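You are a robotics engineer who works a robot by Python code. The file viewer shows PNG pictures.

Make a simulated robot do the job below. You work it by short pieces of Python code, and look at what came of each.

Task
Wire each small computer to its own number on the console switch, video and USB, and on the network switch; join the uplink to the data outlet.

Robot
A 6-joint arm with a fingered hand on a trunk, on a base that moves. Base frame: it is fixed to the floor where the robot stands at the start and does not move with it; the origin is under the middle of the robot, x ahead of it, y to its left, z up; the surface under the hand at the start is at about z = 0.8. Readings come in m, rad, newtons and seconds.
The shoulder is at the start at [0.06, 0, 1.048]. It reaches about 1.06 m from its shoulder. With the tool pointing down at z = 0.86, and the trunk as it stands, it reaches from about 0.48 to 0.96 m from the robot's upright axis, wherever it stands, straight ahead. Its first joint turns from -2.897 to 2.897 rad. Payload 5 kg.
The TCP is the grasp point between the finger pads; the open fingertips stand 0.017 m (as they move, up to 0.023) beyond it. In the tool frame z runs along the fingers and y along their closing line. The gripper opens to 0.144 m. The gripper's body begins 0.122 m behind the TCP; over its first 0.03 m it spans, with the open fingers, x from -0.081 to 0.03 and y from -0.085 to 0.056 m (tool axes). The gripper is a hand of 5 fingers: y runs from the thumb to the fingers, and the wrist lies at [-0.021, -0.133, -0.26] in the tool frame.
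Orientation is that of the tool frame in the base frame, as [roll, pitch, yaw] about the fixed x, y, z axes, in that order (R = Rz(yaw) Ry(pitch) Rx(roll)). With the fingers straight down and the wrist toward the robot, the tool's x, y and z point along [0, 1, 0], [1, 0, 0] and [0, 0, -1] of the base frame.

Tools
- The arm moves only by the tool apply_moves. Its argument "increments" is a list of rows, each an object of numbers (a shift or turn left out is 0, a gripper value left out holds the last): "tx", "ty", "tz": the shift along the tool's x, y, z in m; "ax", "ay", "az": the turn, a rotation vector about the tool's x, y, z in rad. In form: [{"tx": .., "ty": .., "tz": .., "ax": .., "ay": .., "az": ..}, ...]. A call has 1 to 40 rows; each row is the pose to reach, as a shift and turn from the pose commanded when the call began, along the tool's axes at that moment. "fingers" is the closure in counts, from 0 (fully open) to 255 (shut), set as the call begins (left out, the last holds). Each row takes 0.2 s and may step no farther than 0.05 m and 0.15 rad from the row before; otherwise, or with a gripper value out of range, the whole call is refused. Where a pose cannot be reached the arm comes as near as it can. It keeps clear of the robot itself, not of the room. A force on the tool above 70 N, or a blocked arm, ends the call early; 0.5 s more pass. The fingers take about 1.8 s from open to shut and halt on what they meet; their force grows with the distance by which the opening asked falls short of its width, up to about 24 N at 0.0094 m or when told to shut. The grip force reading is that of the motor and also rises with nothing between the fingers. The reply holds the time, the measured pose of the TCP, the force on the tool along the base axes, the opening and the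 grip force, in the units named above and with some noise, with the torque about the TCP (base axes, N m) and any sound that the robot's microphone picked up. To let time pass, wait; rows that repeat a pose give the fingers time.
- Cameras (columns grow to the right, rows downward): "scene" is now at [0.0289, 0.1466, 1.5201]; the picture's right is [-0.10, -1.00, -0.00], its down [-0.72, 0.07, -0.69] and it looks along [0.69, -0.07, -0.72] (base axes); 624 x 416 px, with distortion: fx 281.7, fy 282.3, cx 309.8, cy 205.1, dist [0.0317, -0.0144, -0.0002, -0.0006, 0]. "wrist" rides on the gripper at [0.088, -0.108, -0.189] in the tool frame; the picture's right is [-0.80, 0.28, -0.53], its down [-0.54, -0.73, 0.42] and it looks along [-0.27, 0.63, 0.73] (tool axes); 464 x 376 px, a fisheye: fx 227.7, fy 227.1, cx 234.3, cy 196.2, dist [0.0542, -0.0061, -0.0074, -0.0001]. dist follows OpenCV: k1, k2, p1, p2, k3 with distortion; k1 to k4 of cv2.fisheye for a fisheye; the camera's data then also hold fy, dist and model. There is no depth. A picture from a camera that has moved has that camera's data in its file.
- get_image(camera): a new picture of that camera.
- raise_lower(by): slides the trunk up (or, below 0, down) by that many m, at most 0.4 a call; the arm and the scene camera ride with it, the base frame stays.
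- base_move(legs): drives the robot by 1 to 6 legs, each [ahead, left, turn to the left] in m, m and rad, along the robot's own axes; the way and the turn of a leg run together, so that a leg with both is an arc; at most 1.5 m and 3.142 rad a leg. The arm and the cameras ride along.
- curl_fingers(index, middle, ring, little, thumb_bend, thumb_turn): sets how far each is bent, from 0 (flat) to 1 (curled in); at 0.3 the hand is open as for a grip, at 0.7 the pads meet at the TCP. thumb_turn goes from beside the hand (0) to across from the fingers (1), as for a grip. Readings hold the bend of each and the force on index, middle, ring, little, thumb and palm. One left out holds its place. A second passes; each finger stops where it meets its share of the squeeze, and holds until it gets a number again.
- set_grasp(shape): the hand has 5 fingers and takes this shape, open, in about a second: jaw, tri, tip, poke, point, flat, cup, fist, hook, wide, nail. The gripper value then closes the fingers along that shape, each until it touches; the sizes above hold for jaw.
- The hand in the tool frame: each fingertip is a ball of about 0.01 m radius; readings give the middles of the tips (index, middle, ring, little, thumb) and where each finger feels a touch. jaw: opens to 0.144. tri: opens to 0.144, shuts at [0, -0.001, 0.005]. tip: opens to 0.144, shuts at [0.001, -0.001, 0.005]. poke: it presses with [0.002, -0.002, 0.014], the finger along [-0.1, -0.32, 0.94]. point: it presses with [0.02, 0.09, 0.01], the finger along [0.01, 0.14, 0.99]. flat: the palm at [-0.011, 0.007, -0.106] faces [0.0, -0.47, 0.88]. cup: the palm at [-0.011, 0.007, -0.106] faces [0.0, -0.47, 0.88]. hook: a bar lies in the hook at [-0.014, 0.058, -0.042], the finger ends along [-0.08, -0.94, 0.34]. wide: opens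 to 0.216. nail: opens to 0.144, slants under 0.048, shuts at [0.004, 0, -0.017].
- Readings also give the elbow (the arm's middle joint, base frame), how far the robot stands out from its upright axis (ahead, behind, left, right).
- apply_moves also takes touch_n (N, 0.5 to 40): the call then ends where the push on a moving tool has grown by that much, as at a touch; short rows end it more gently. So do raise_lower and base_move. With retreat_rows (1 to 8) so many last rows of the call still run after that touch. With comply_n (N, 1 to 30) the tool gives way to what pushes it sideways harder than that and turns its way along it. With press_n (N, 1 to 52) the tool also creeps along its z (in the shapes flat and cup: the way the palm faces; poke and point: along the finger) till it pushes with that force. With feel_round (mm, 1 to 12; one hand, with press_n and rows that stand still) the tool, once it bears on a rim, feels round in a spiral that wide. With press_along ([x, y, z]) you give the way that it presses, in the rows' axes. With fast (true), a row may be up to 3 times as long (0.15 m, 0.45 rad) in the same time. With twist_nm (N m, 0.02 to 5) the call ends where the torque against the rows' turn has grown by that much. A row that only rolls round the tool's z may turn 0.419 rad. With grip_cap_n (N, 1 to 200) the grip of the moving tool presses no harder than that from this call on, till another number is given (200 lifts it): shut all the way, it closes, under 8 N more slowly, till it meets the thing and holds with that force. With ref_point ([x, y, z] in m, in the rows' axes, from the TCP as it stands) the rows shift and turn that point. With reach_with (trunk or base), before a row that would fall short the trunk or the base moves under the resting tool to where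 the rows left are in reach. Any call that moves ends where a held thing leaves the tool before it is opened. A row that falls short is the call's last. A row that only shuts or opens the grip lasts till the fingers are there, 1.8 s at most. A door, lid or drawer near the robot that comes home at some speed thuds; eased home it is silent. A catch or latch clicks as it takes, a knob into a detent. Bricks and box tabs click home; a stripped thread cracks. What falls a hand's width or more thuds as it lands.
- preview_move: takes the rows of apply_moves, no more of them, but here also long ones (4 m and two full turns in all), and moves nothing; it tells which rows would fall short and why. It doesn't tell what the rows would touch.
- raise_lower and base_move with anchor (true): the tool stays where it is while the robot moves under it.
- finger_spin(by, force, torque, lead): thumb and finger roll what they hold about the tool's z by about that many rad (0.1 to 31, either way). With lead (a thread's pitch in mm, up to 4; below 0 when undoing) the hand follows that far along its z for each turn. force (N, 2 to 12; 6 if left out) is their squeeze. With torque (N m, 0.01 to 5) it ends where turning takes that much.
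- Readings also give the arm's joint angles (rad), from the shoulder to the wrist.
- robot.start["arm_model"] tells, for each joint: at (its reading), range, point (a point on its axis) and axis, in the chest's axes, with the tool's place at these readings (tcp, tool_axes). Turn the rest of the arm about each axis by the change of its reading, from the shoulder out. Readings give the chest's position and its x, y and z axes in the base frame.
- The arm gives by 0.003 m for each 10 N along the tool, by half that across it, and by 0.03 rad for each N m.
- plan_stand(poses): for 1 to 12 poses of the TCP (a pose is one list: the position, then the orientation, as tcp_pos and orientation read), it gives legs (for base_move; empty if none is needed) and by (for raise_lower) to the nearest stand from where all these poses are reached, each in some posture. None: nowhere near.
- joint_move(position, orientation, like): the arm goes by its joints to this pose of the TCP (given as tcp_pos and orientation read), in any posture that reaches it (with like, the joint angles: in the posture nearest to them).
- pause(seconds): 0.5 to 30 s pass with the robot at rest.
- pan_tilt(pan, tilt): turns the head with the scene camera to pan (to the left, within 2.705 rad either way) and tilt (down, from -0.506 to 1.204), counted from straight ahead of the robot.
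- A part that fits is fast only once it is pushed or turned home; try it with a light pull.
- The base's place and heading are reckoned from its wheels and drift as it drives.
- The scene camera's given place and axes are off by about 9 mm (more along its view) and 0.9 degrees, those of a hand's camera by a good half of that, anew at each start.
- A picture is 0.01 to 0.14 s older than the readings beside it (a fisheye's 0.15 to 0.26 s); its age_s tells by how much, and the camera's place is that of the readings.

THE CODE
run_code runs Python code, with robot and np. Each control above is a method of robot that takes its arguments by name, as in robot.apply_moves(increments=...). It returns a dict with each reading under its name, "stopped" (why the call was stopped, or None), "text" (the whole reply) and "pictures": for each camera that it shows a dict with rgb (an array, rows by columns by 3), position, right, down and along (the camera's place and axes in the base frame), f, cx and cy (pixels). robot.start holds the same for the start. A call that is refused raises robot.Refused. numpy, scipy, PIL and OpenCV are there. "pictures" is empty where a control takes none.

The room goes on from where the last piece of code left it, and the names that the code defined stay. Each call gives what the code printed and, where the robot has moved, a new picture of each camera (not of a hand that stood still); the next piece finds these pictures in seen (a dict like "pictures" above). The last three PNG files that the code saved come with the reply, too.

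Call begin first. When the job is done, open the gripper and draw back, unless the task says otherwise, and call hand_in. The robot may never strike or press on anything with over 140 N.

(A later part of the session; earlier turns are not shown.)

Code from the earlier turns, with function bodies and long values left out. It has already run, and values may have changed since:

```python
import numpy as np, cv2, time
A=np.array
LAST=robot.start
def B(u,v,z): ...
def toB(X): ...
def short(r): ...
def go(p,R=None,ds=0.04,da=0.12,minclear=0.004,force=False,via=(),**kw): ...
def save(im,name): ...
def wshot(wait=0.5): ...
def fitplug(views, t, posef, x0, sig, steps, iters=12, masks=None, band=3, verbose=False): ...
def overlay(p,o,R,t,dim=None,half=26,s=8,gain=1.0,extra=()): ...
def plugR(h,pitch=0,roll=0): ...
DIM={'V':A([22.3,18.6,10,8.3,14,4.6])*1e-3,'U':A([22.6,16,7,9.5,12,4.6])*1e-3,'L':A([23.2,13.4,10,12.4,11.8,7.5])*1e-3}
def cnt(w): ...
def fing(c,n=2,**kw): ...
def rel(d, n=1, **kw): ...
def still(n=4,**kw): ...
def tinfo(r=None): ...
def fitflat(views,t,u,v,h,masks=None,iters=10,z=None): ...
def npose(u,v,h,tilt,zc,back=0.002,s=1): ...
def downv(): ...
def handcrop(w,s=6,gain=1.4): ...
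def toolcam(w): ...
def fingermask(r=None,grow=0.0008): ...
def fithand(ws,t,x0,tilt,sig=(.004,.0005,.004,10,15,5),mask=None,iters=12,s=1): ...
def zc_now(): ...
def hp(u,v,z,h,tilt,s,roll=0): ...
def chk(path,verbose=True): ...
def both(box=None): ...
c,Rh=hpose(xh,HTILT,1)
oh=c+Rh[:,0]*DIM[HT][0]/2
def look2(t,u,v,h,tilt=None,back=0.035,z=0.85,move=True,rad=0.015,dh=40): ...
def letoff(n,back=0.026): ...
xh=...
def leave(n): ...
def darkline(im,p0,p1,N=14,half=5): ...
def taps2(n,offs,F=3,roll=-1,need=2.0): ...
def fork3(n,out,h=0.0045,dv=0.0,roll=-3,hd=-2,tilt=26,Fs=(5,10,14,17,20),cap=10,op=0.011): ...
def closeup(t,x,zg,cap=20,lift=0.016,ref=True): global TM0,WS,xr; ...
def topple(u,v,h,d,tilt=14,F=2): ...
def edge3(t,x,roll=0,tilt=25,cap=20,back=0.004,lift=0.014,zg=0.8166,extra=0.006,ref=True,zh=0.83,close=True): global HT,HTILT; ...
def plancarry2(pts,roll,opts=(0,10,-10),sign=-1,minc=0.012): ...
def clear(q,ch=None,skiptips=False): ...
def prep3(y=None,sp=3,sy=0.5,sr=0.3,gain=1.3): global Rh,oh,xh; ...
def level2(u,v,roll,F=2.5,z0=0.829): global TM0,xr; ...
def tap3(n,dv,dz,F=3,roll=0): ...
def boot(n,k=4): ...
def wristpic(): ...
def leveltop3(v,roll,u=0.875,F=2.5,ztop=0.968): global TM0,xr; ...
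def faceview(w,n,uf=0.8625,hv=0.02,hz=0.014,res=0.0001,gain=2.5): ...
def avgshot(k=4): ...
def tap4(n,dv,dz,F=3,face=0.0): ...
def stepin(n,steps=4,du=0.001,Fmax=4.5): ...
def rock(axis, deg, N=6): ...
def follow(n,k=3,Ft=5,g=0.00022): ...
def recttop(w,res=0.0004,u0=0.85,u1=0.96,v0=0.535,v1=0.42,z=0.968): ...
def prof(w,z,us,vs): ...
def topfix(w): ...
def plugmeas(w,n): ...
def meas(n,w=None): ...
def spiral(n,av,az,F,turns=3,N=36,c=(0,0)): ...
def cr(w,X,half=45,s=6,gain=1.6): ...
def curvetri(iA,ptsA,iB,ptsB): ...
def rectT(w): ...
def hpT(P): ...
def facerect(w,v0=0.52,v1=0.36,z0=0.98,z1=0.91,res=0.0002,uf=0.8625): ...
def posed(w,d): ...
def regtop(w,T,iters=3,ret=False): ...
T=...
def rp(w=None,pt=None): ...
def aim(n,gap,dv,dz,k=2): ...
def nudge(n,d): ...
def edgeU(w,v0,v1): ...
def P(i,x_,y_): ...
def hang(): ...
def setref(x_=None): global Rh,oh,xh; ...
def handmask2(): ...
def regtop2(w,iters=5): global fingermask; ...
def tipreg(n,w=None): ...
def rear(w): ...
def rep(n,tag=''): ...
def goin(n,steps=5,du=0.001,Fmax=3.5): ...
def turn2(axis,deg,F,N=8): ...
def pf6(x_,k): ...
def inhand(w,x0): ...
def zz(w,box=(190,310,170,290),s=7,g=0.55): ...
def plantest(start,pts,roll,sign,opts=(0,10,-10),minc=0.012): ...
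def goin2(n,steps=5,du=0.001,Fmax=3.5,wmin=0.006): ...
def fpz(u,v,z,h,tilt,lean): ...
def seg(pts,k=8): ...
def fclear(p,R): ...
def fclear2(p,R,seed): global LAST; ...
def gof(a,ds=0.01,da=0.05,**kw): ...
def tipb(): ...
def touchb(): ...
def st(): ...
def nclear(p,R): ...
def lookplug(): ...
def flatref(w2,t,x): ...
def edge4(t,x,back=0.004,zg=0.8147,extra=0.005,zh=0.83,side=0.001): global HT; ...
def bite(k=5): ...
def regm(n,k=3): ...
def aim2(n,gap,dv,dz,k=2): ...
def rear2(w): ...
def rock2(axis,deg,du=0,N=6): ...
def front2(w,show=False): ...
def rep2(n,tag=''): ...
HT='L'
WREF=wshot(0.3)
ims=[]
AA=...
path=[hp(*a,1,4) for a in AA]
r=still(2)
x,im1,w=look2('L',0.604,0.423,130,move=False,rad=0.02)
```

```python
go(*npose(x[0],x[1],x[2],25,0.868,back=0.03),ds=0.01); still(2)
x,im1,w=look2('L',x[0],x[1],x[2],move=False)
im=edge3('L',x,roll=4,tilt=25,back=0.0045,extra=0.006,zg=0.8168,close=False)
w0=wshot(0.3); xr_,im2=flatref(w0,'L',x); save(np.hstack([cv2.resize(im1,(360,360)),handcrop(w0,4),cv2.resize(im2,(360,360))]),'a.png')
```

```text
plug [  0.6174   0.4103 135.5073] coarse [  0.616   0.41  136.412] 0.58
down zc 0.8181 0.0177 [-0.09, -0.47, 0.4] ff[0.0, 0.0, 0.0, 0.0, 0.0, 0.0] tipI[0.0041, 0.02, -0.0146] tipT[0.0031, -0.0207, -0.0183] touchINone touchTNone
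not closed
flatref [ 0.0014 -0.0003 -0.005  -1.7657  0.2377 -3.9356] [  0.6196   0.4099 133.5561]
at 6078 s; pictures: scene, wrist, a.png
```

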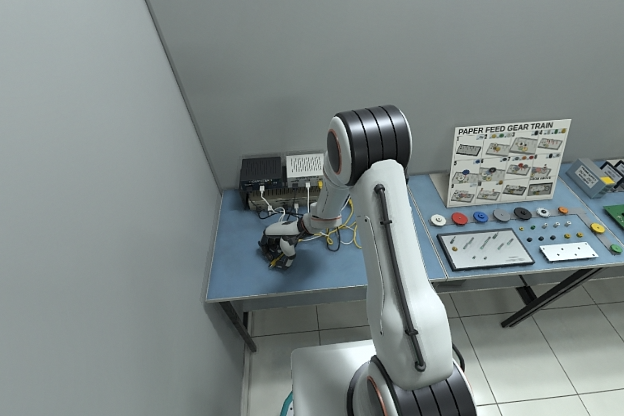

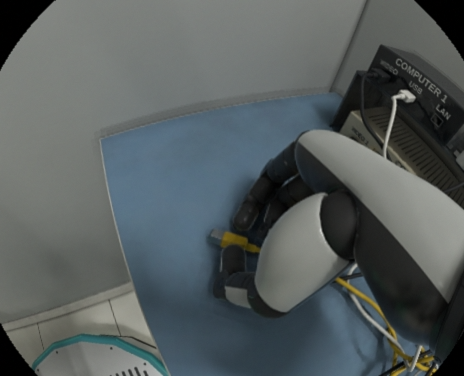

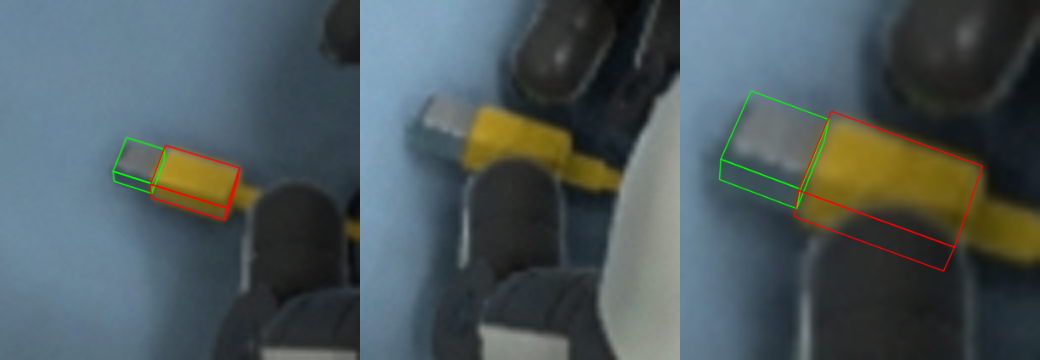

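```python
rel([0,0,0.02],n=4); V=[]
go(*npose(x[0],x[1],x[2],25,0.868,back=0.03),fingers=cnt(0.036),grip_cap_n=200,ds=0.01); V.append(avgshot(3))
p,R=npose(x[0],x[1],x[2],25,0.868,back=0.03); l_=plugR(x[2])[:,1]; go(p-l_*0.09+A([0,0,0.03]),R,ds=0.015); V.append(avgshot(3))
go(p+l_*0.05+A([0,0,0.01]),R,ds=0.015); V.append(avgshot(3))
x3,(o3,R3)=fitflat(V,'L',*x,masks=[fingermask()]*3); print(x3)
save(np.vstack([np.hstack([overlay(k_,o3,R3,'L',gain=1.6,half=24,s=10) for k_ in V]),np.hstack([cr(k_,o3,half=24,s=10,gain=1.6)[0] for k_ in V]+[np.zeros((480,30,3),np.uint8)])]),'a.png')
```

```text
[  0.6181   0.4093 133.6083]
at 6090 s; pictures: scene, wrist, a.png
```

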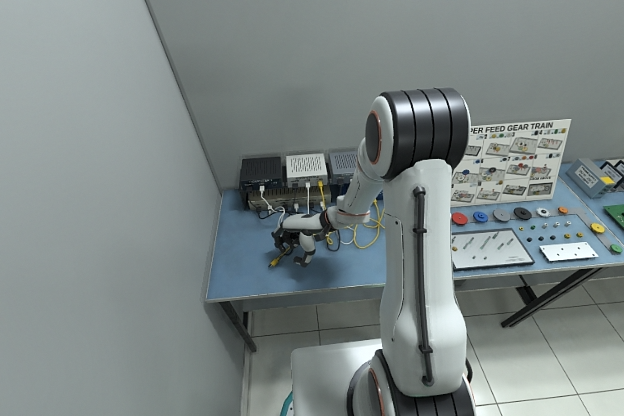

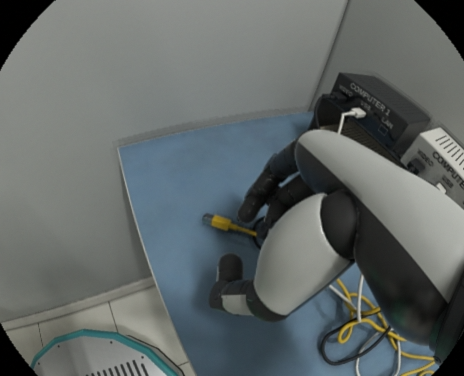

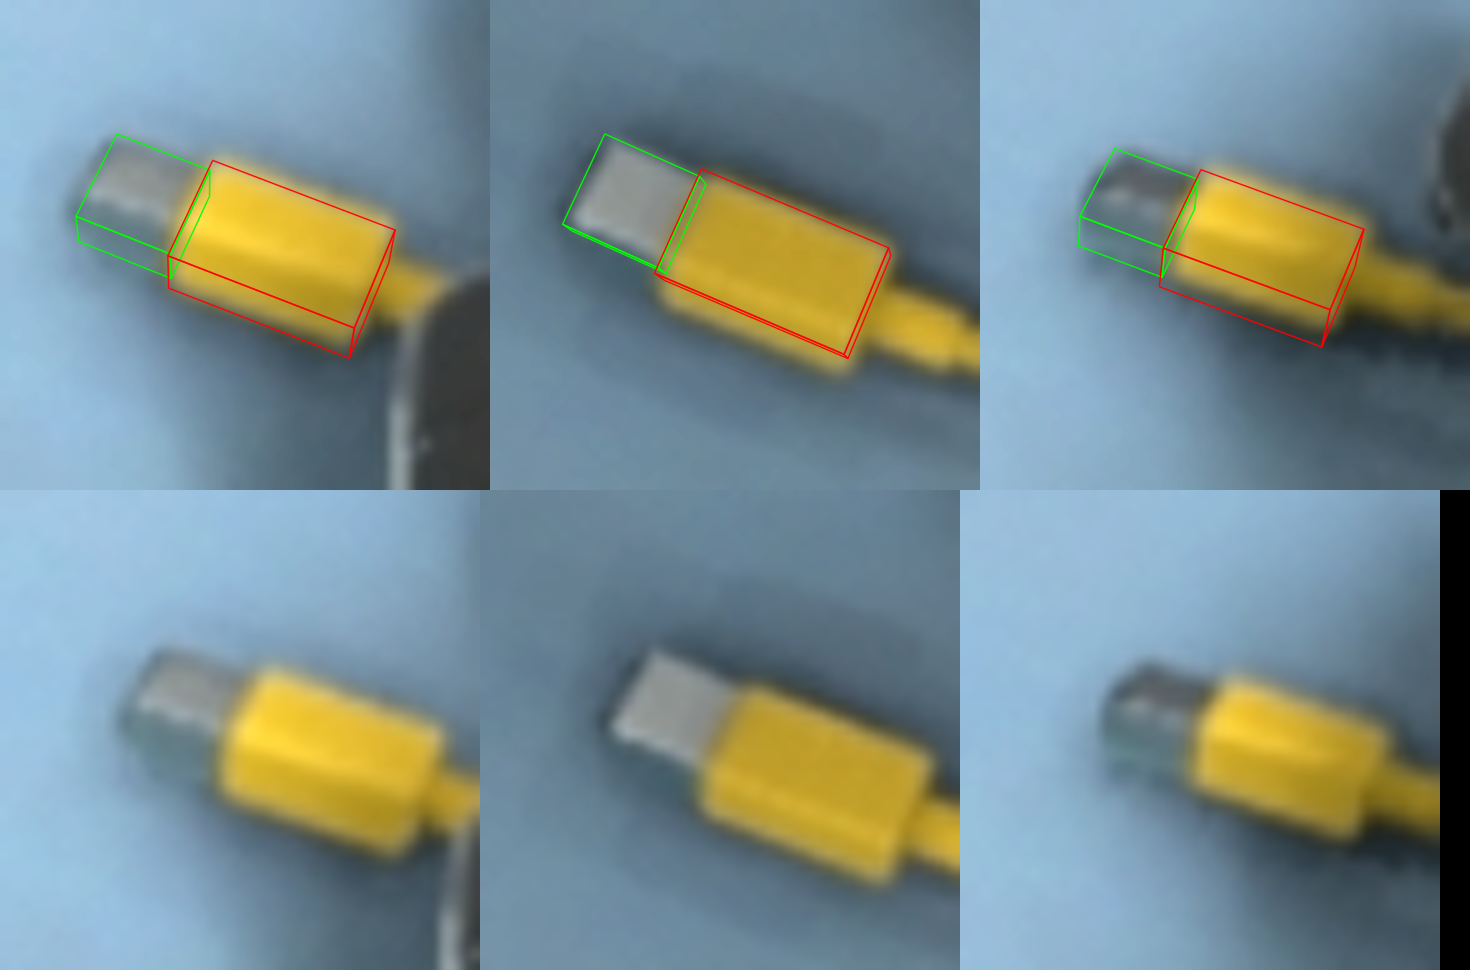

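```python
x6,sd=fitplug(V,'L',pf6,[0.6181,0.4093,0.8072,133.6,0,22],[.003,.003,.002,8,8,15],[.0004]*3+[2,2,2.5],iters=12,masks=[fingermask()]*3); print(x6,sd)
x=A([x6[0],x6[1],x6[3]])
go(*npose(x[0],x[1],x[2],25,0.85,back=0.005),ds=0.012)
im=edge3('L',x,roll=4,tilt=25,back=0.0052,extra=0.008,zg=0.8168,close=False); w0=wshot(0.3)
if zc_now()<0.819:
    r=still(10,fingers=255,grip_cap_n=20); print('shut',zc_now(),short(r),r['mean force'],tinfo()); WREF=wshot(0.3); xr,im1=flatref(WREF,'L',x)
    r=rel([0,0,0.006],n=4); r=still(3); print('up',short(r),tinfo()); print(bite(),LAST['width'],LAST['finger_force'])
    WUP=wshot(0.3); save(np.hstack([handcrop(w0,4),handcrop(WREF,4),handcrop(WUP,4),cv2.resize(im1,(360,360))]),'a.png')
```

```text
[  0.618    0.4077   0.8108 134.2744  -4.8849  15.8744] [0.0001 0.0001 0.0002 0.3119 0.8081 1.1504]
down zc 0.8174 0.0229 [0.28, 0.13, 0.08] ff[0.0, 0.0, 0.0, 0.0, 0.0, 0.1] tipI[0.0033, 0.0206, -0.0158] tipT[0.003, -0.0226, -0.0179] touchINone touchTNone
not closed
shut 0.817828132388579 B[0.618  0.4074 0.801 ] F[0.4 0.2 2.5] w0.0067 ff8.7 st=None  [0.43, -0.31, 0.95] ff[8.5, 0.0, 0.0, 0.0, 8.2, 0.0] tipI[0.0049, 0.0129, -0.0159] tipT[0.003, -0.0171, -0.0172] touchI[-0.0012, 0.0049, -0.0076] touchT[-0.0014, -0.0089, -0.0062]
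flatref [ 0.0017 -0.0015 -0.0049  1.09   -0.2473 -4.0255] [  0.6176   0.4062 135.6726]
up B[0.6193 0.408  0.8066] F[-0.4  0.3 -0.1] w0.0060 ff8.8 st=None  ff[8.2, 0.0, 0.1, 0.1, 7.8, 0.0] tipI[0.0049, 0.0129, -0.0159] tipT[0.003, -0.0171, -0.0172] touchI[-0.0011, 0.0064, -0.0074] touchT[-0.0023, -0.0075, -0.007]
[[-3.6 -7.5  1.1]
 [-4.5  6.7  0.7]] 0.006 8.9
at 6106 s; pictures: scene, wrist, a.png
```

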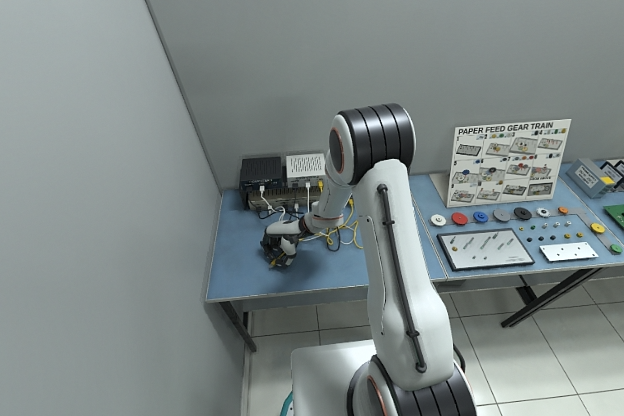

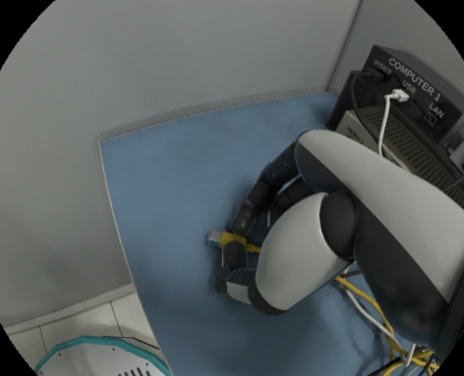

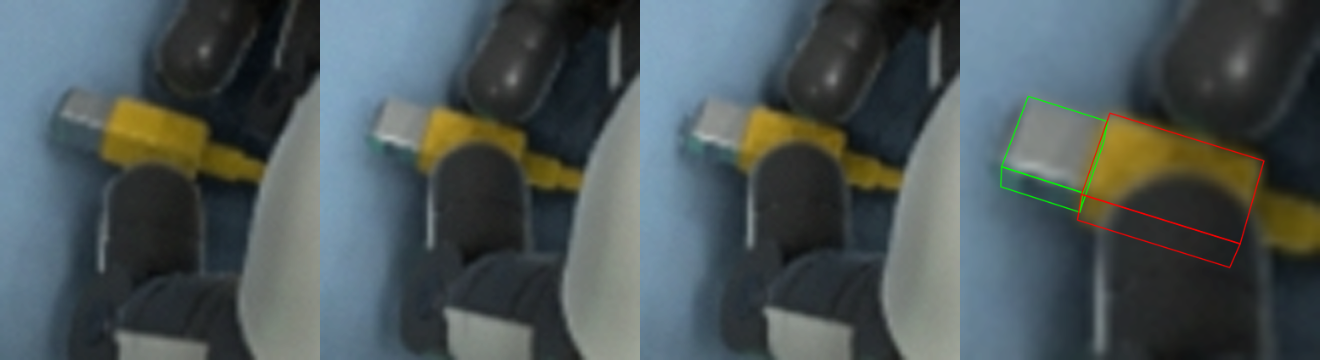

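```python
r=rel([0,0,0.8165-zc_now()],n=4,touch_n=2); r=still(4,press_n=2,press_along=downv()); print('down',zc_now(),short(r),tinfo())
fing(cnt(0.0105),n=5,grip_cap_n=200); r=still(2); print('open',zc_now(),short(r),tinfo()); w0=wshot(0.3)
r=still(8,fingers=255,grip_cap_n=20); print('shut',zc_now(),short(r),r['mean force'],tinfo()); WREF=wshot(0.3); xr,im1=flatref(WREF,'L',x)
r=rel([0,0,0.006],n=4); r=still(3); print('up',short(r),tinfo()); print(bite(),LAST['width'],LAST['finger_force'])
WUP=wshot(0.3); save(np.hstack([handcrop(w0,4),handcrop(WREF,4),handcrop(WUP,4),cv2.resize(im1,(360,360))]),'a.png')
```

```text
down 0.8173357161863584 B[0.619  0.4066 0.8005] F[0.1 0.2 2.8] w0.0047 ff20.2 st=None  ff[18.3, 0.0, 0.1, 0.0, 18.2, 0.0] tipI[0.0058, 0.0118, -0.015] tipT[0.003, -0.0171, -0.0172] touchI[0.0003, 0.0049, -0.0076] touchT[-0.0019, -0.0097, -0.0071]
open 0.8155333601689476 B[0.6184 0.4086 0.7987] F[-1.1  0.6 -0.5] w0.0112 ff0.2 st=None  ff[0.0, 0.0, 0.0, 0.0, 0.2, 0.0] tipI[0.0039, 0.0162, -0.0163] tipT[0.0034, -0.0173, -0.0183] touchINone touchTNone
shut 0.8160333601689477 B[0.6187 0.4084 0.7992] F[ 0.4 -0.3  1.3] w0.0060 ff9.3 st=None  [-0.07, -0.24, 1.01] ff[9.1, 0.1, 0.0, 0.1, 9.6, 0.1] tipI[0.0051, 0.0132, -0.0158] tipT[0.0025, -0.0152, -0.0166] touchI[-0.0007, 0.0064, -0.0071] touchT[-0.0012, -0.0073, -0.008]
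flatref [ 0.0026 -0.0002 -0.0053  4.0807 -0.4825 -3.9709] [  0.6189   0.4074 138.6623]
up B[0.6177 0.4076 0.808 ] F[ 0.2  0.1 -0.1] w0.0053 ff9.4 st=None  ff[8.3, 0.1, 0.1, 0.0, 8.6, 0.1] tipI[0.0051, 0.0132, -0.0158] tipT[0.0025, -0.0152, -0.0166] touchI[-0.0011, 0.0068, -0.007] touchT[-0.0012, -0.0078, -0.0074]
[[-4.6 -7.1 -0.3]
 [-3.7  7.   1.2]] 0.0053 8.7
at 6117 s; pictures: scene, wrist, a.png
```

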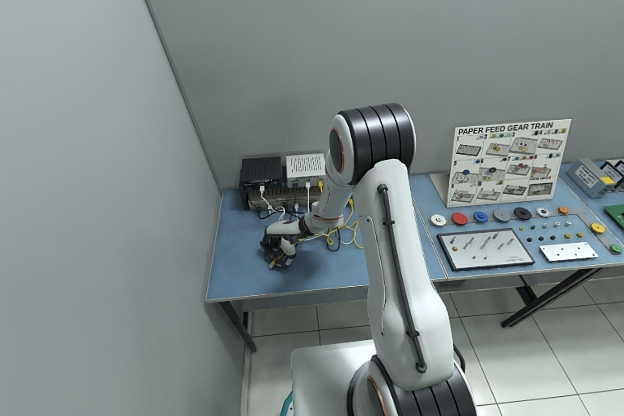

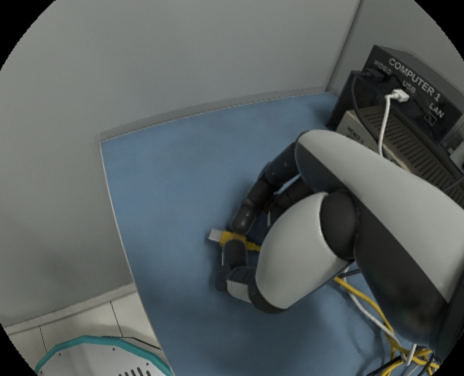

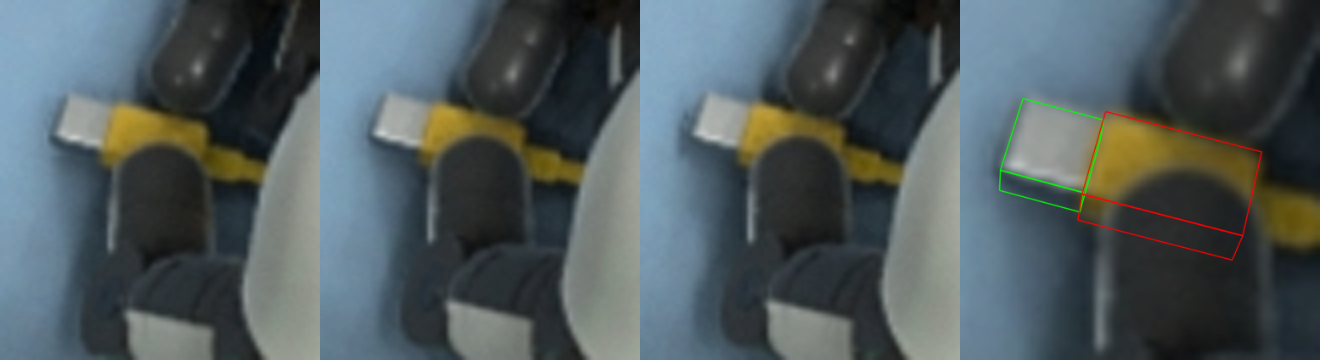

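```python
AA=[(0.605,0.395,0.83,138,25),(0.585,0.35,0.83,148,25),(0.567,0.31,0.828,158,25),(0.562,0.29,0.825,162,25)]
path=[hp(*a,1,4) for a in AA]
if chk(path):
    for a,(p,R) in zip(AA,path):
        go(p,R,ds=0.008,da=0.05); r=still(3); print(a,short(r),np.round(toB(A(r['mean force'])),2))
        if np.linalg.norm(r['mean force'])>1.6 or r['finger forces'][0]<2: break
    r=rel([0.004,0,0.8165-zc_now()],n=6,touch_n=2); r=still(5,press_n=2,press_along=downv()); print(short(r),zc_now())
    fing(cnt(0.019),n=5,grip_cap_n=200); r=still(2); rel([0,0,0.02],n=4); go(*npose(0.57,0.29,162,25,0.875,back=0.035),fingers=cnt(0.036),grip_cap_n=200,ds=0.01); still(3)
    x,im1,w=look2('L',0.568,0.29,165,move=False,rad=0.02); save(np.hstack([im1,cr(w,B(x[0],x[1],0.805),half=26,s=7,gain=1.5)[0]]),'a.png')
```

```text
True [ 0.08  0.76  0.    1.99 -1.94 -1.03  1.47] (0.04639738476214141, 'table', 1) 0.11 every row is in reach

(0.605, 0.395, 0.83, 138, 25) B[0.6001 0.3963 0.8127] F[ 0.7 -0.1  0.3] w0.0053 ff9.1 st=None  [0.45 0.04 0.13]
(0.585, 0.35, 0.83, 148, 25) B[0.582  0.3502 0.813 ] F[ 0.2 -1.2  0.4] w0.0053 ff8.8 st=None  [-0.05  0.35 -0.24]
(0.567, 0.31, 0.828, 158, 25) B[0.5633 0.31   0.8099] F[ 0.5  1.5 -0.2] w0.0053 ff9.3 st=None  [-0.2   0.14 -0.01]
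(0.562, 0.29, 0.825, 162, 25) B[0.556  0.2916 0.809 ] F[ 0.4  0.  -0.6] w0.0053 ff9.3 st=None  [ 0.05  0.18 -0.58]
B[0.5607 0.29   0.8002] F[0.4 0.5 1.5] w0.0059 ff8.9 st=None  0.8170679860139942
plug [  0.5649   0.2939 185.2318] coarse [  0.564   0.293 181.   ] 0.65
at 6136 s; pictures: scene, wrist, a.png
```

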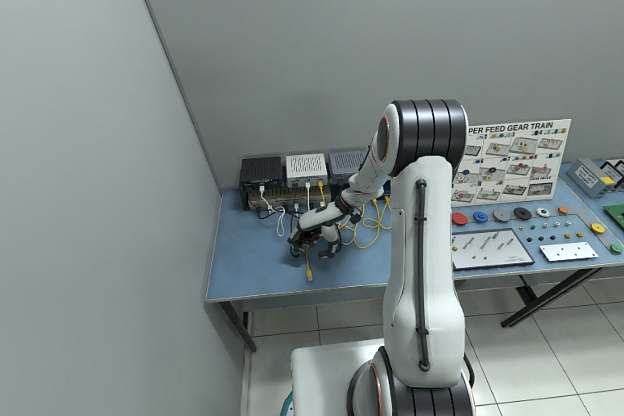

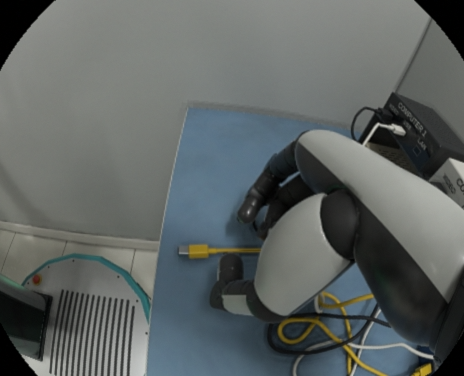

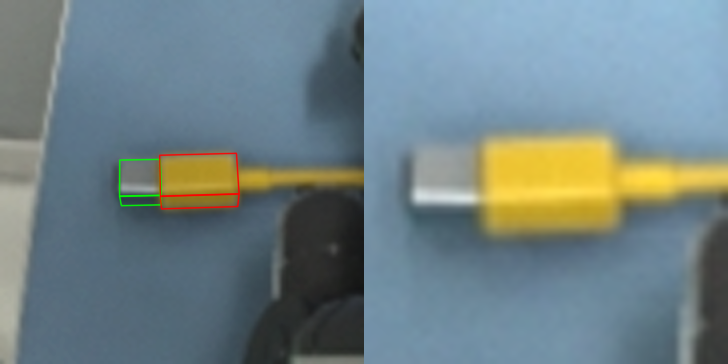

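```python
go(*npose(x[0],x[1],x[2],25,0.86,back=0.03),ds=0.01); still(2)
x,im0,w=look2('L',x[0],x[1],x[2],move=False)
im=edge3('L',x,roll=4,tilt=25,back=0.0052,extra=0.006,zg=0.8178,close=False); w0=wshot(0.3); xr_,im2=flatref(w0,'L',x)
if zc_now()<0.8195 and abs(xr_[1])<0.003:
    r=still(10,fingers=255,grip_cap_n=20); print('shut',zc_now(),short(r),r['mean force'],tinfo()); WREF=wshot(0.3); xr,im1=flatref(WREF,'L',x)
    r=rel([0,0,0.006],n=4); r=still(3); print('up',short(r),tinfo()); print(bite(),LAST['width'],LAST['finger_force'])
    WUP=wshot(0.3); save(np.hstack([handcrop(w0,4),handcrop(WREF,4),handcrop(WUP,4),cv2.resize(im1,(360,360))]),'a.png')
```

```text
plug [  0.5631   0.294  184.8692] coarse [  0.562   0.293 185.232] 0.6
down zc 0.8178 0.0196 [0.16, -0.06, 0.15] ff[0.0, 0.1, 0.1, 0.1, 0.0, 0.0] tipI[0.0045, 0.0194, -0.0159] tipT[0.003, -0.0208, -0.0173] touchINone touchTNone
not closed
flatref [ 0.0027  0.0005 -0.0039 -0.9068  0.4276 -3.9117] [  0.5647   0.2943 183.9989]
shut 0.8180723736437706 B[0.5662 0.2933 0.8012] F[ 0.1 -0.8  1.2] w0.0073 ff9.4 st=None  [0.2, 0.07, 0.69] ff[7.7, 0.1, 0.1, 0.0, 7.2, 0.0] tipI[0.0042, 0.0133, -0.0158] tipT[0.0026, -0.0163, -0.0171] touchI[-0.0004, 0.006, -0.0073] touchT[-0.0021, -0.0086, -0.007]
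flatref [ 0.0024 -0.0003 -0.0037 -0.8025  0.4204 -3.907 ] [  0.565    0.2936 184.1015]
up B[0.5645 0.2939 0.807 ] F[-0.2 -0.1  0.6] w0.0068 ff9.3 st=None  ff[7.0, 0.1, 0.1, 0.0, 6.8, 0.1] tipI[0.0042, 0.0133, -0.0158] tipT[0.0026, -0.0163, -0.0171] touchI[-0.0004, 0.0061, -0.0081] touchT[-0.002, -0.008, -0.0069]
[[-4.9 -6.7  2. ]
 [-5.5  7.3  1.7]] 0.0068 8.8
at 6153 s; pictures: scene, wrist, a.png
```

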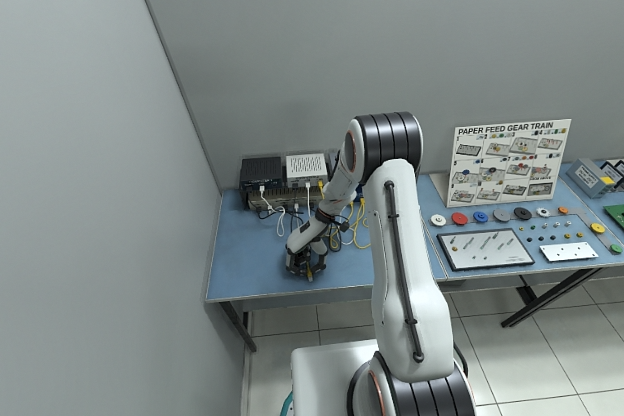

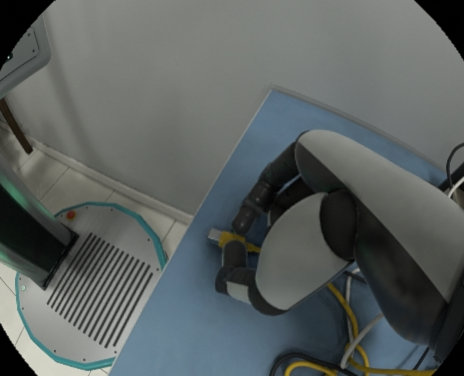

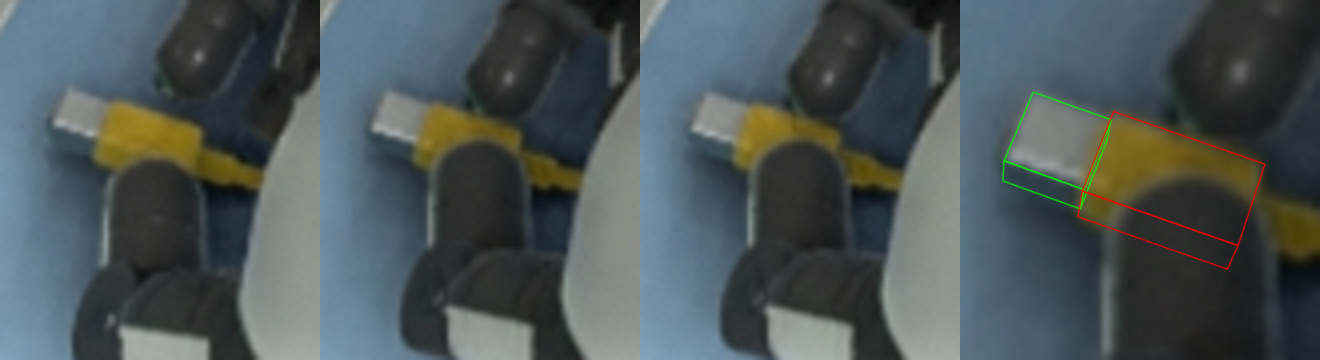

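```python
r=rel([0,0,0.817-zc_now()],n=4,touch_n=2); r=still(4,press_n=2,press_along=downv())
fing(cnt(0.019),n=5,grip_cap_n=200); r=still(2); rel([0,0,0.016],n=4); go(*npose(x[0],x[1],x[2],25,0.86,back=0.03),fingers=cnt(0.036),grip_cap_n=200,ds=0.01); still(2)
x,im0,w=look2('L',x[0],x[1],x[2],move=False)
im=edge3('L',x,roll=0,tilt=25,back=0.0052,extra=0.006,zg=0.8152,close=False); w0=wshot(0.3); xr_,im2=flatref(w0,'L',x)
if zc_now()<0.8175 and abs(xr_[1])<0.003:
    r=still(10,fingers=255,grip_cap_n=20); print('shut',zc_now(),short(r),r['mean force'],tinfo()); WREF=wshot(0.3); xr,im1=flatref(WREF,'L',x)
    r=rel([0,0,0.006],n=4); r=still(3); print('up',short(r),tinfo()); print(bite(),LAST['width'],LAST['finger_force'])
    WUP=wshot(0.3); save(np.hstack([handcrop(w0,4),handcrop(WREF,4),handcrop(WUP,4),cv2.resize(im1,(360,360))]),'a.png')
```

```text
plug [  0.5633   0.2937 184.0391] coarse [  0.563   0.294 180.869] 0.59
down zc 0.8145 0.0188 [-0.16, 0.17, 0.05] ff[0.1, 0.1, 0.1, 0.0, 0.0, 0.0] tipI[0.0033, 0.0203, -0.0151] tipT[0.0028, -0.0206, -0.0177] touchINone touchTNone
not closed
flatref [ 0.004   0.0006 -0.0082 -0.5432  0.0641  0.0748] [  0.5633   0.2944 183.8323]
shut 0.8144916753092033 B[0.5637 0.2943 0.7976] F[0.1 0.  0. ] w0.0078 ff19.7 st=None  [0.28, -0.11, 0.03] ff[16.6, 0.1, 0.1, 0.0, 16.9, 0.1] tipI[0.0051, 0.0124, -0.0167] tipT[0.0027, -0.0168, -0.0178] touchI[0.004, 0.0069, -0.0159] touchT[0.0028, -0.0076, -0.0137]
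flatref [ 0.0037  0.0004 -0.0083  1.8875  0.0672  0.072 ] [  0.5636   0.2943 186.2631]
up B[0.5638 0.2945 0.8023] F[ 0.   1.  -0.3] w0.0078 ff20.4 st=None  ff[16.7, 0.0, 0.1, 0.0, 17.3, 0.0] tipI[0.0051, 0.0124, -0.0167] tipT[0.0027, -0.0168, -0.0178] touchI[0.0035, 0.0061, -0.0156] touchT[0.0025, -0.0076, -0.0126]
[[-3.3 -5.3  7.1]
 [-2.9  8.5  3.5]] 0.008 20.0
at 6176 s; pictures: scene, wrist, a.png
```

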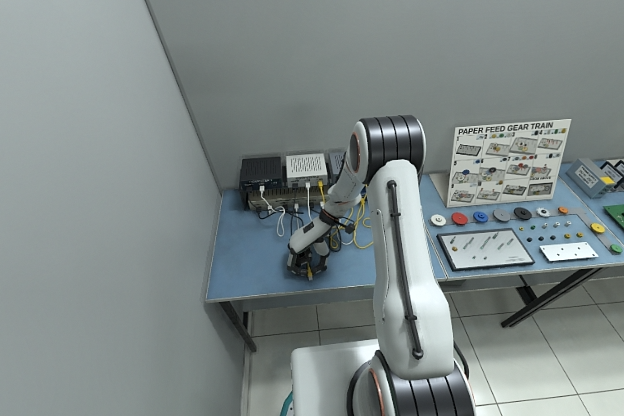

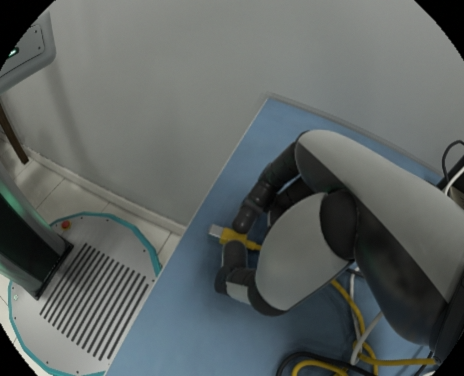

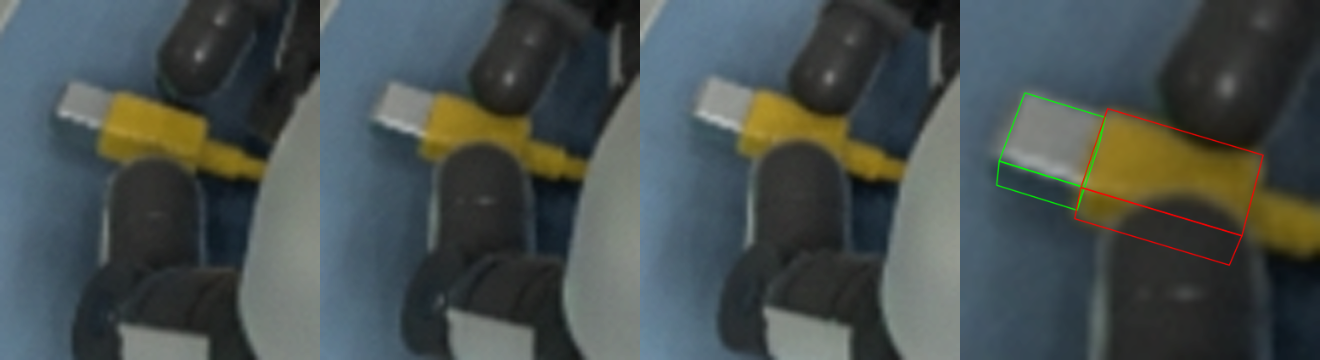

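```python
ws=[avgshot(4)]; ims=[]
for x0 in ([0.004,-0.0012,-0.011,2,3,8],[0.005,-0.0012,-0.013,2,0,15],[0.004,-0.0012,-0.010,4,8,4]):
    xh_,sd,(o_,R_)=fithand(ws,'L',x0,25,sig=(.003,.0001,.004,5,10,12)); print(np.round(xh_,4),np.round(sd,4)); ims.append(overlay(toolcam(ws[0]),o_,R_,'L',gain=1.5,half=26,s=9))
ims.append(cv2.resize(cr(toolcam(ws[0]),o_,half=26,s=9,gain=1.5)[0],ims[0].shape[1::-1]))
save(np.hstack(ims),'a.png')
```

```text
[ 0.0055 -0.0012 -0.0117 -0.8133 -0.8329 -0.3553] [0.0001 0.0001 0.0002 1.185  2.0862 1.616 ]
[ 0.0055 -0.0012 -0.0118 -3.0874 -5.5408 -0.2882] [0.0001 0.0001 0.0002 0.8519 1.3755 1.6277]
[ 0.0055 -0.0012 -0.0116  3.3791  6.9563 -0.4357] [0.0001 0.0001 0.0002 0.7848 1.2595 1.6115]
at 6178 s; pictures: scene, wrist, a.png
```

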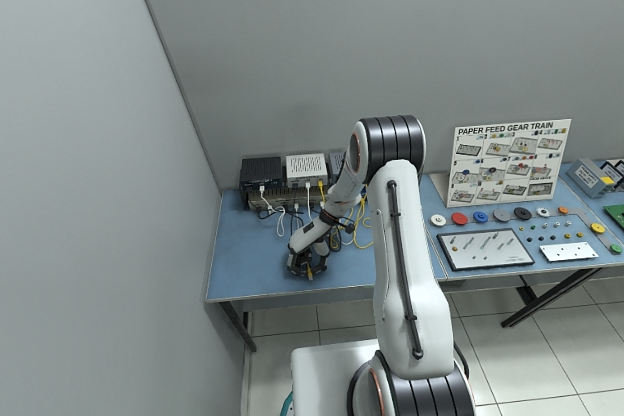

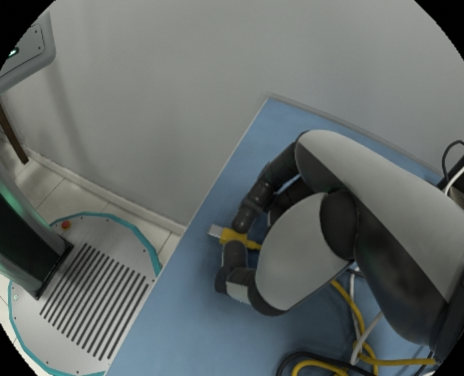

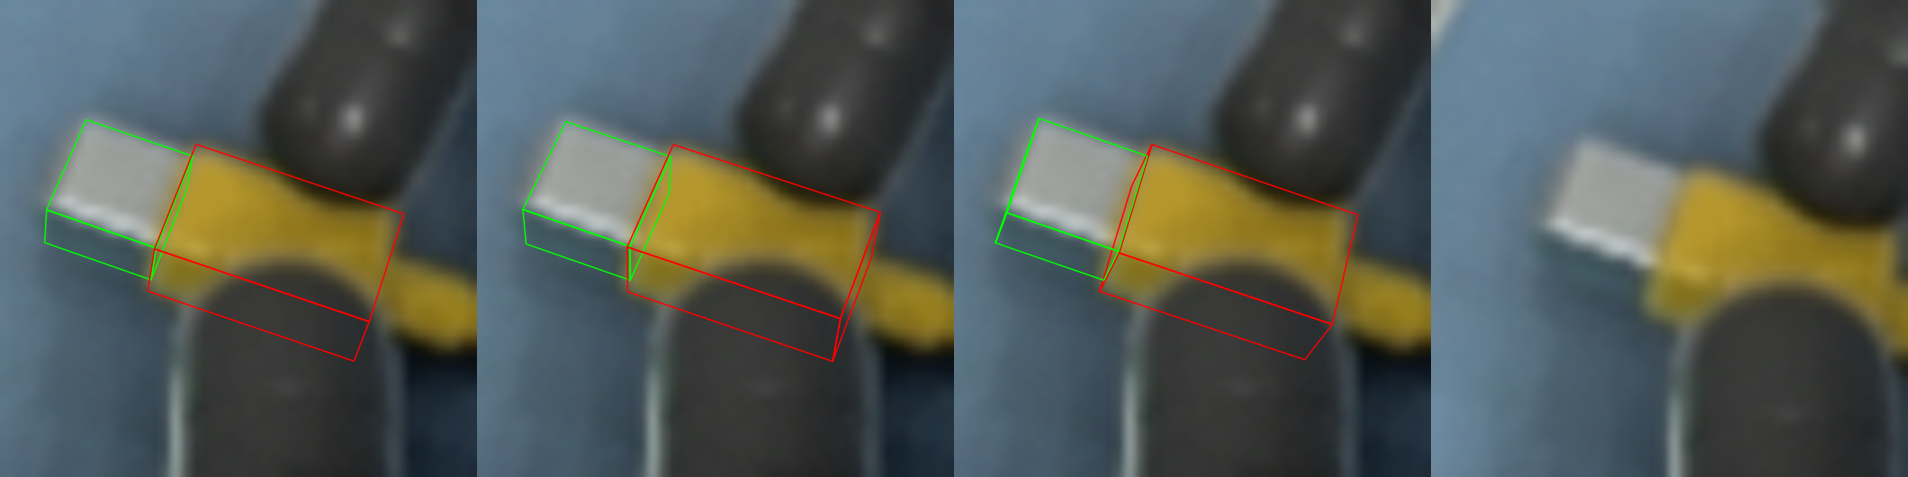

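```python
setref([0.0055,-0.0012,-0.0117,0,0,0]); xr=xh.copy(); WP0=ws[0]
AA=[(0.57,0.305,0.85,172,25),(0.585,0.34,0.862,152,27),(0.60,0.37,0.875,130,30),(0.63,0.38,0.895,108,35),(0.67,0.385,0.92,85,42),(0.72,0.395,0.945,65,48),(0.76,0.41,0.965,52,50),(0.785,0.428,0.98,48,50),(0.805,0.443,0.993,46,50)]
path=[hp(*a,1,0) for a in AA]; ims=[]
if chk(path[:5]):
    for a,(p,R) in zip(AA,path):
        go(p,R,ds=0.008,da=0.05); r=still(3); print(a,short(r),np.round(toB(A(r['mean force'])),2))
        if a[0] in (0.67,0.805): ims.append(both())
        if np.linalg.norm(r['mean force'])>1.6 or r['finger forces'][0]<2 or r['width']<0.0035: ims.append(both());break
    save(np.vstack(ims),'a.png'); w=wshot(0.3); save(np.hstack([overlay(toolcam(k_),oh,Rh,HT,gain=1.2,half=28,s=8) for k_ in (WP0,w)]),'b.png'); print(tinfo())
```

```text
True [-0.13  0.5   0.    2.39 -0.39 -0.84  1.38] (0.046682722791849394, 'table', 1) 0.12 every row is in reach

(0.57, 0.305, 0.85, 172, 25) B[0.5683 0.304  0.8328] F[0.8 0.1 0.9] w0.0078 ff20.1 st=None  [ 0.43  0.25 -0.36]
(0.585, 0.34, 0.862, 152, 27) B[0.5779 0.3437 0.8457] F[-0.4 -0.3 -1.2] w0.0078 ff20.3 st=None  [ 0.18 -0.46 -0.12]
(0.6, 0.37, 0.875, 130, 30) B[0.5984 0.373  0.8588] F[-0.2  0.3 -0.2] w0.0078 ff19.6 st=None  [ 0.01 -0.26 -0.22]
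(0.63, 0.38, 0.895, 108, 35) B[0.6268 0.3863 0.8786] F[-0.2  0.7  0.7] w0.0079 ff8.8 st=None  [ 0.12 -0.28 -0.17]
(0.67, 0.385, 0.92, 85, 42) B[0.6709 0.3934 0.9047] F[ 0.5 -0.6 -0.4] w0.0079 ff8.7 st=None  [ 0.42 -0.12 -0.44]
(0.72, 0.395, 0.945, 65, 48) B[0.7236 0.4038 0.9323] F[ 0.4  0.  -0.1] w0.0081 ff13.1 st=None  [-0.32  0.3  -0.19]
(0.76, 0.41, 0.965, 52, 50) B[0.7666 0.4193 0.9518] F[-0.2 -0.3 -0.3] w0.0074 ff15.6 st=None  [-0.15 -0.5  -0.49]
(0.785, 0.428, 0.98, 48, 50) B[0.7928 0.4363 0.9674] F[ 0.6 -0.7 -0.1] w0.0073 ff16.4 st=None  [-0.18 -0.84 -0.11]
(0.805, 0.443, 0.993, 46, 50) B[0.8126 0.451  0.9777] F[-1.4 -0.7 -0.4] w0.0076 ff16.4 st=None  [-0.12 -0.63 -0.52]
ff[14.3, 0.0, 0.0, 0.0, 14.3, 0.1] tipI[0.0051, 0.0143, -0.0156] tipT[0.0036, -0.0166, -0.0181] touchI[0.0045, 0.0071, -0.0163] touchT[0.0027, -0.0067, -0.0135]
at 6203 s; pictures: scene, wrist, a.png, b.png
```

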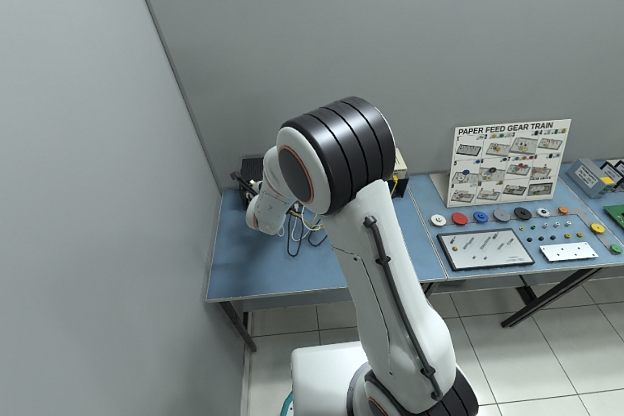

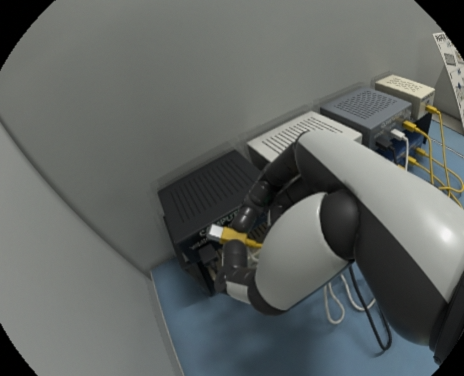

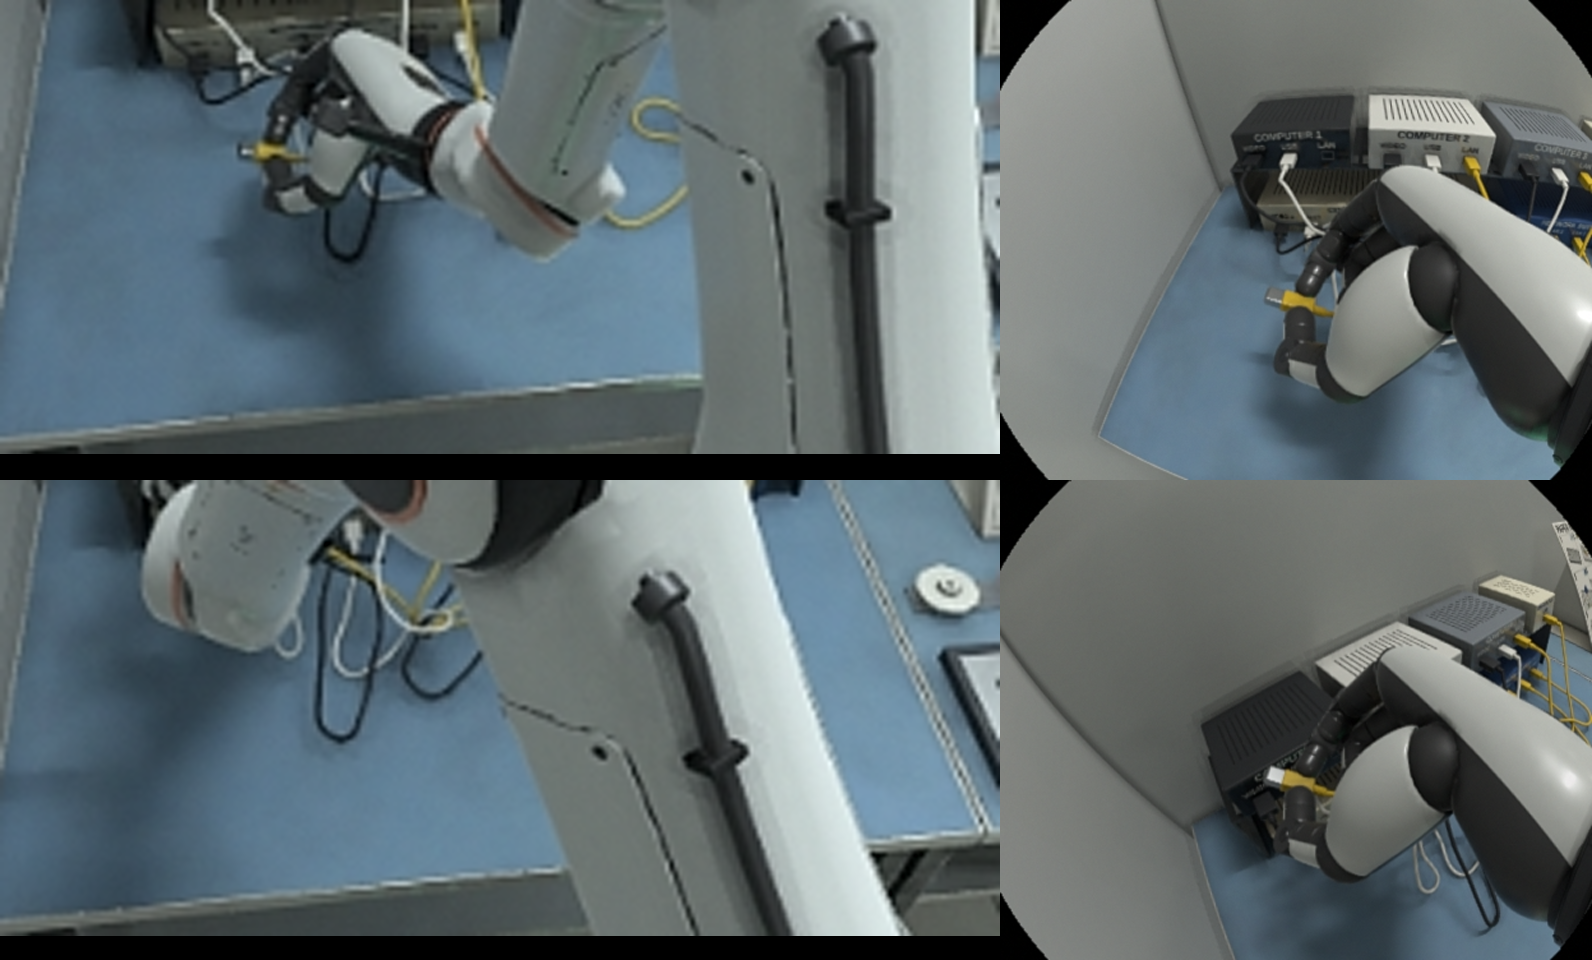

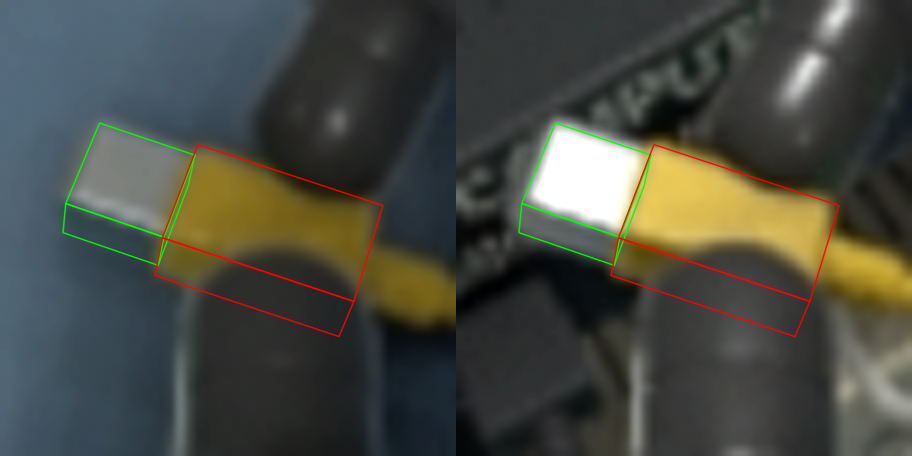

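```python
AA=[(0.79,0.41,0.985,35,42),(0.795,0.395,0.985,15,33),(0.81,0.395,0.99,0,22),(0.839,0.398,0.992,0,15)]
path=[hp(*a,1,0) for a in AA]
if chk(path):
    for a,(p,R) in zip(AA,path):
        go(p,R,ds=0.008,da=0.05); r=still(3); print(a,short(r),np.round(toB(A(r['mean force'])),2))
    wa=avgshot(2); F0=still(6)['mean force'][2]
    def tipbot(q): return toB(q['tp']+q['tR']@(oh+Rh[:,0]*DIM['L'][3]-Rh[:,2]*DIM['L'][5]/2))
    for k in range(18):
        rel([0,0,-0.0009],n=2); r=still(4); q=regtop(wshot(0.3),T,iters=4); print(k,np.round(tipbot(q),4),round(r['mean force'][2]-F0,2),LAST['finger_force'])
        if r['mean force'][2]-F0>0.7: break
    wb=avgshot(2); save(np.hstack([overlay(toolcam(k_),oh,Rh,HT,gain=1.2,half=28,s=8) for k_ in (WP0,wa,wb)]),'b.png')
```

```text
False [-0.57  0.81  0.    1.32  2.85 -1.51 -0.12] ('ikfail', 12, 13, [-0.55, 0.87, 0.0, 1.18, 2.86, -1.6, -0.19]) 0.22 would fall short: row 13, 14 (row 13: joint 4 at its end (1 is at the shoulder); short by 0.008 m and 0.052 rad; another posture of the arm reaches the last pose; with reach_with the robot looks for a
at 6203 s; pictures: scene, wrist
```

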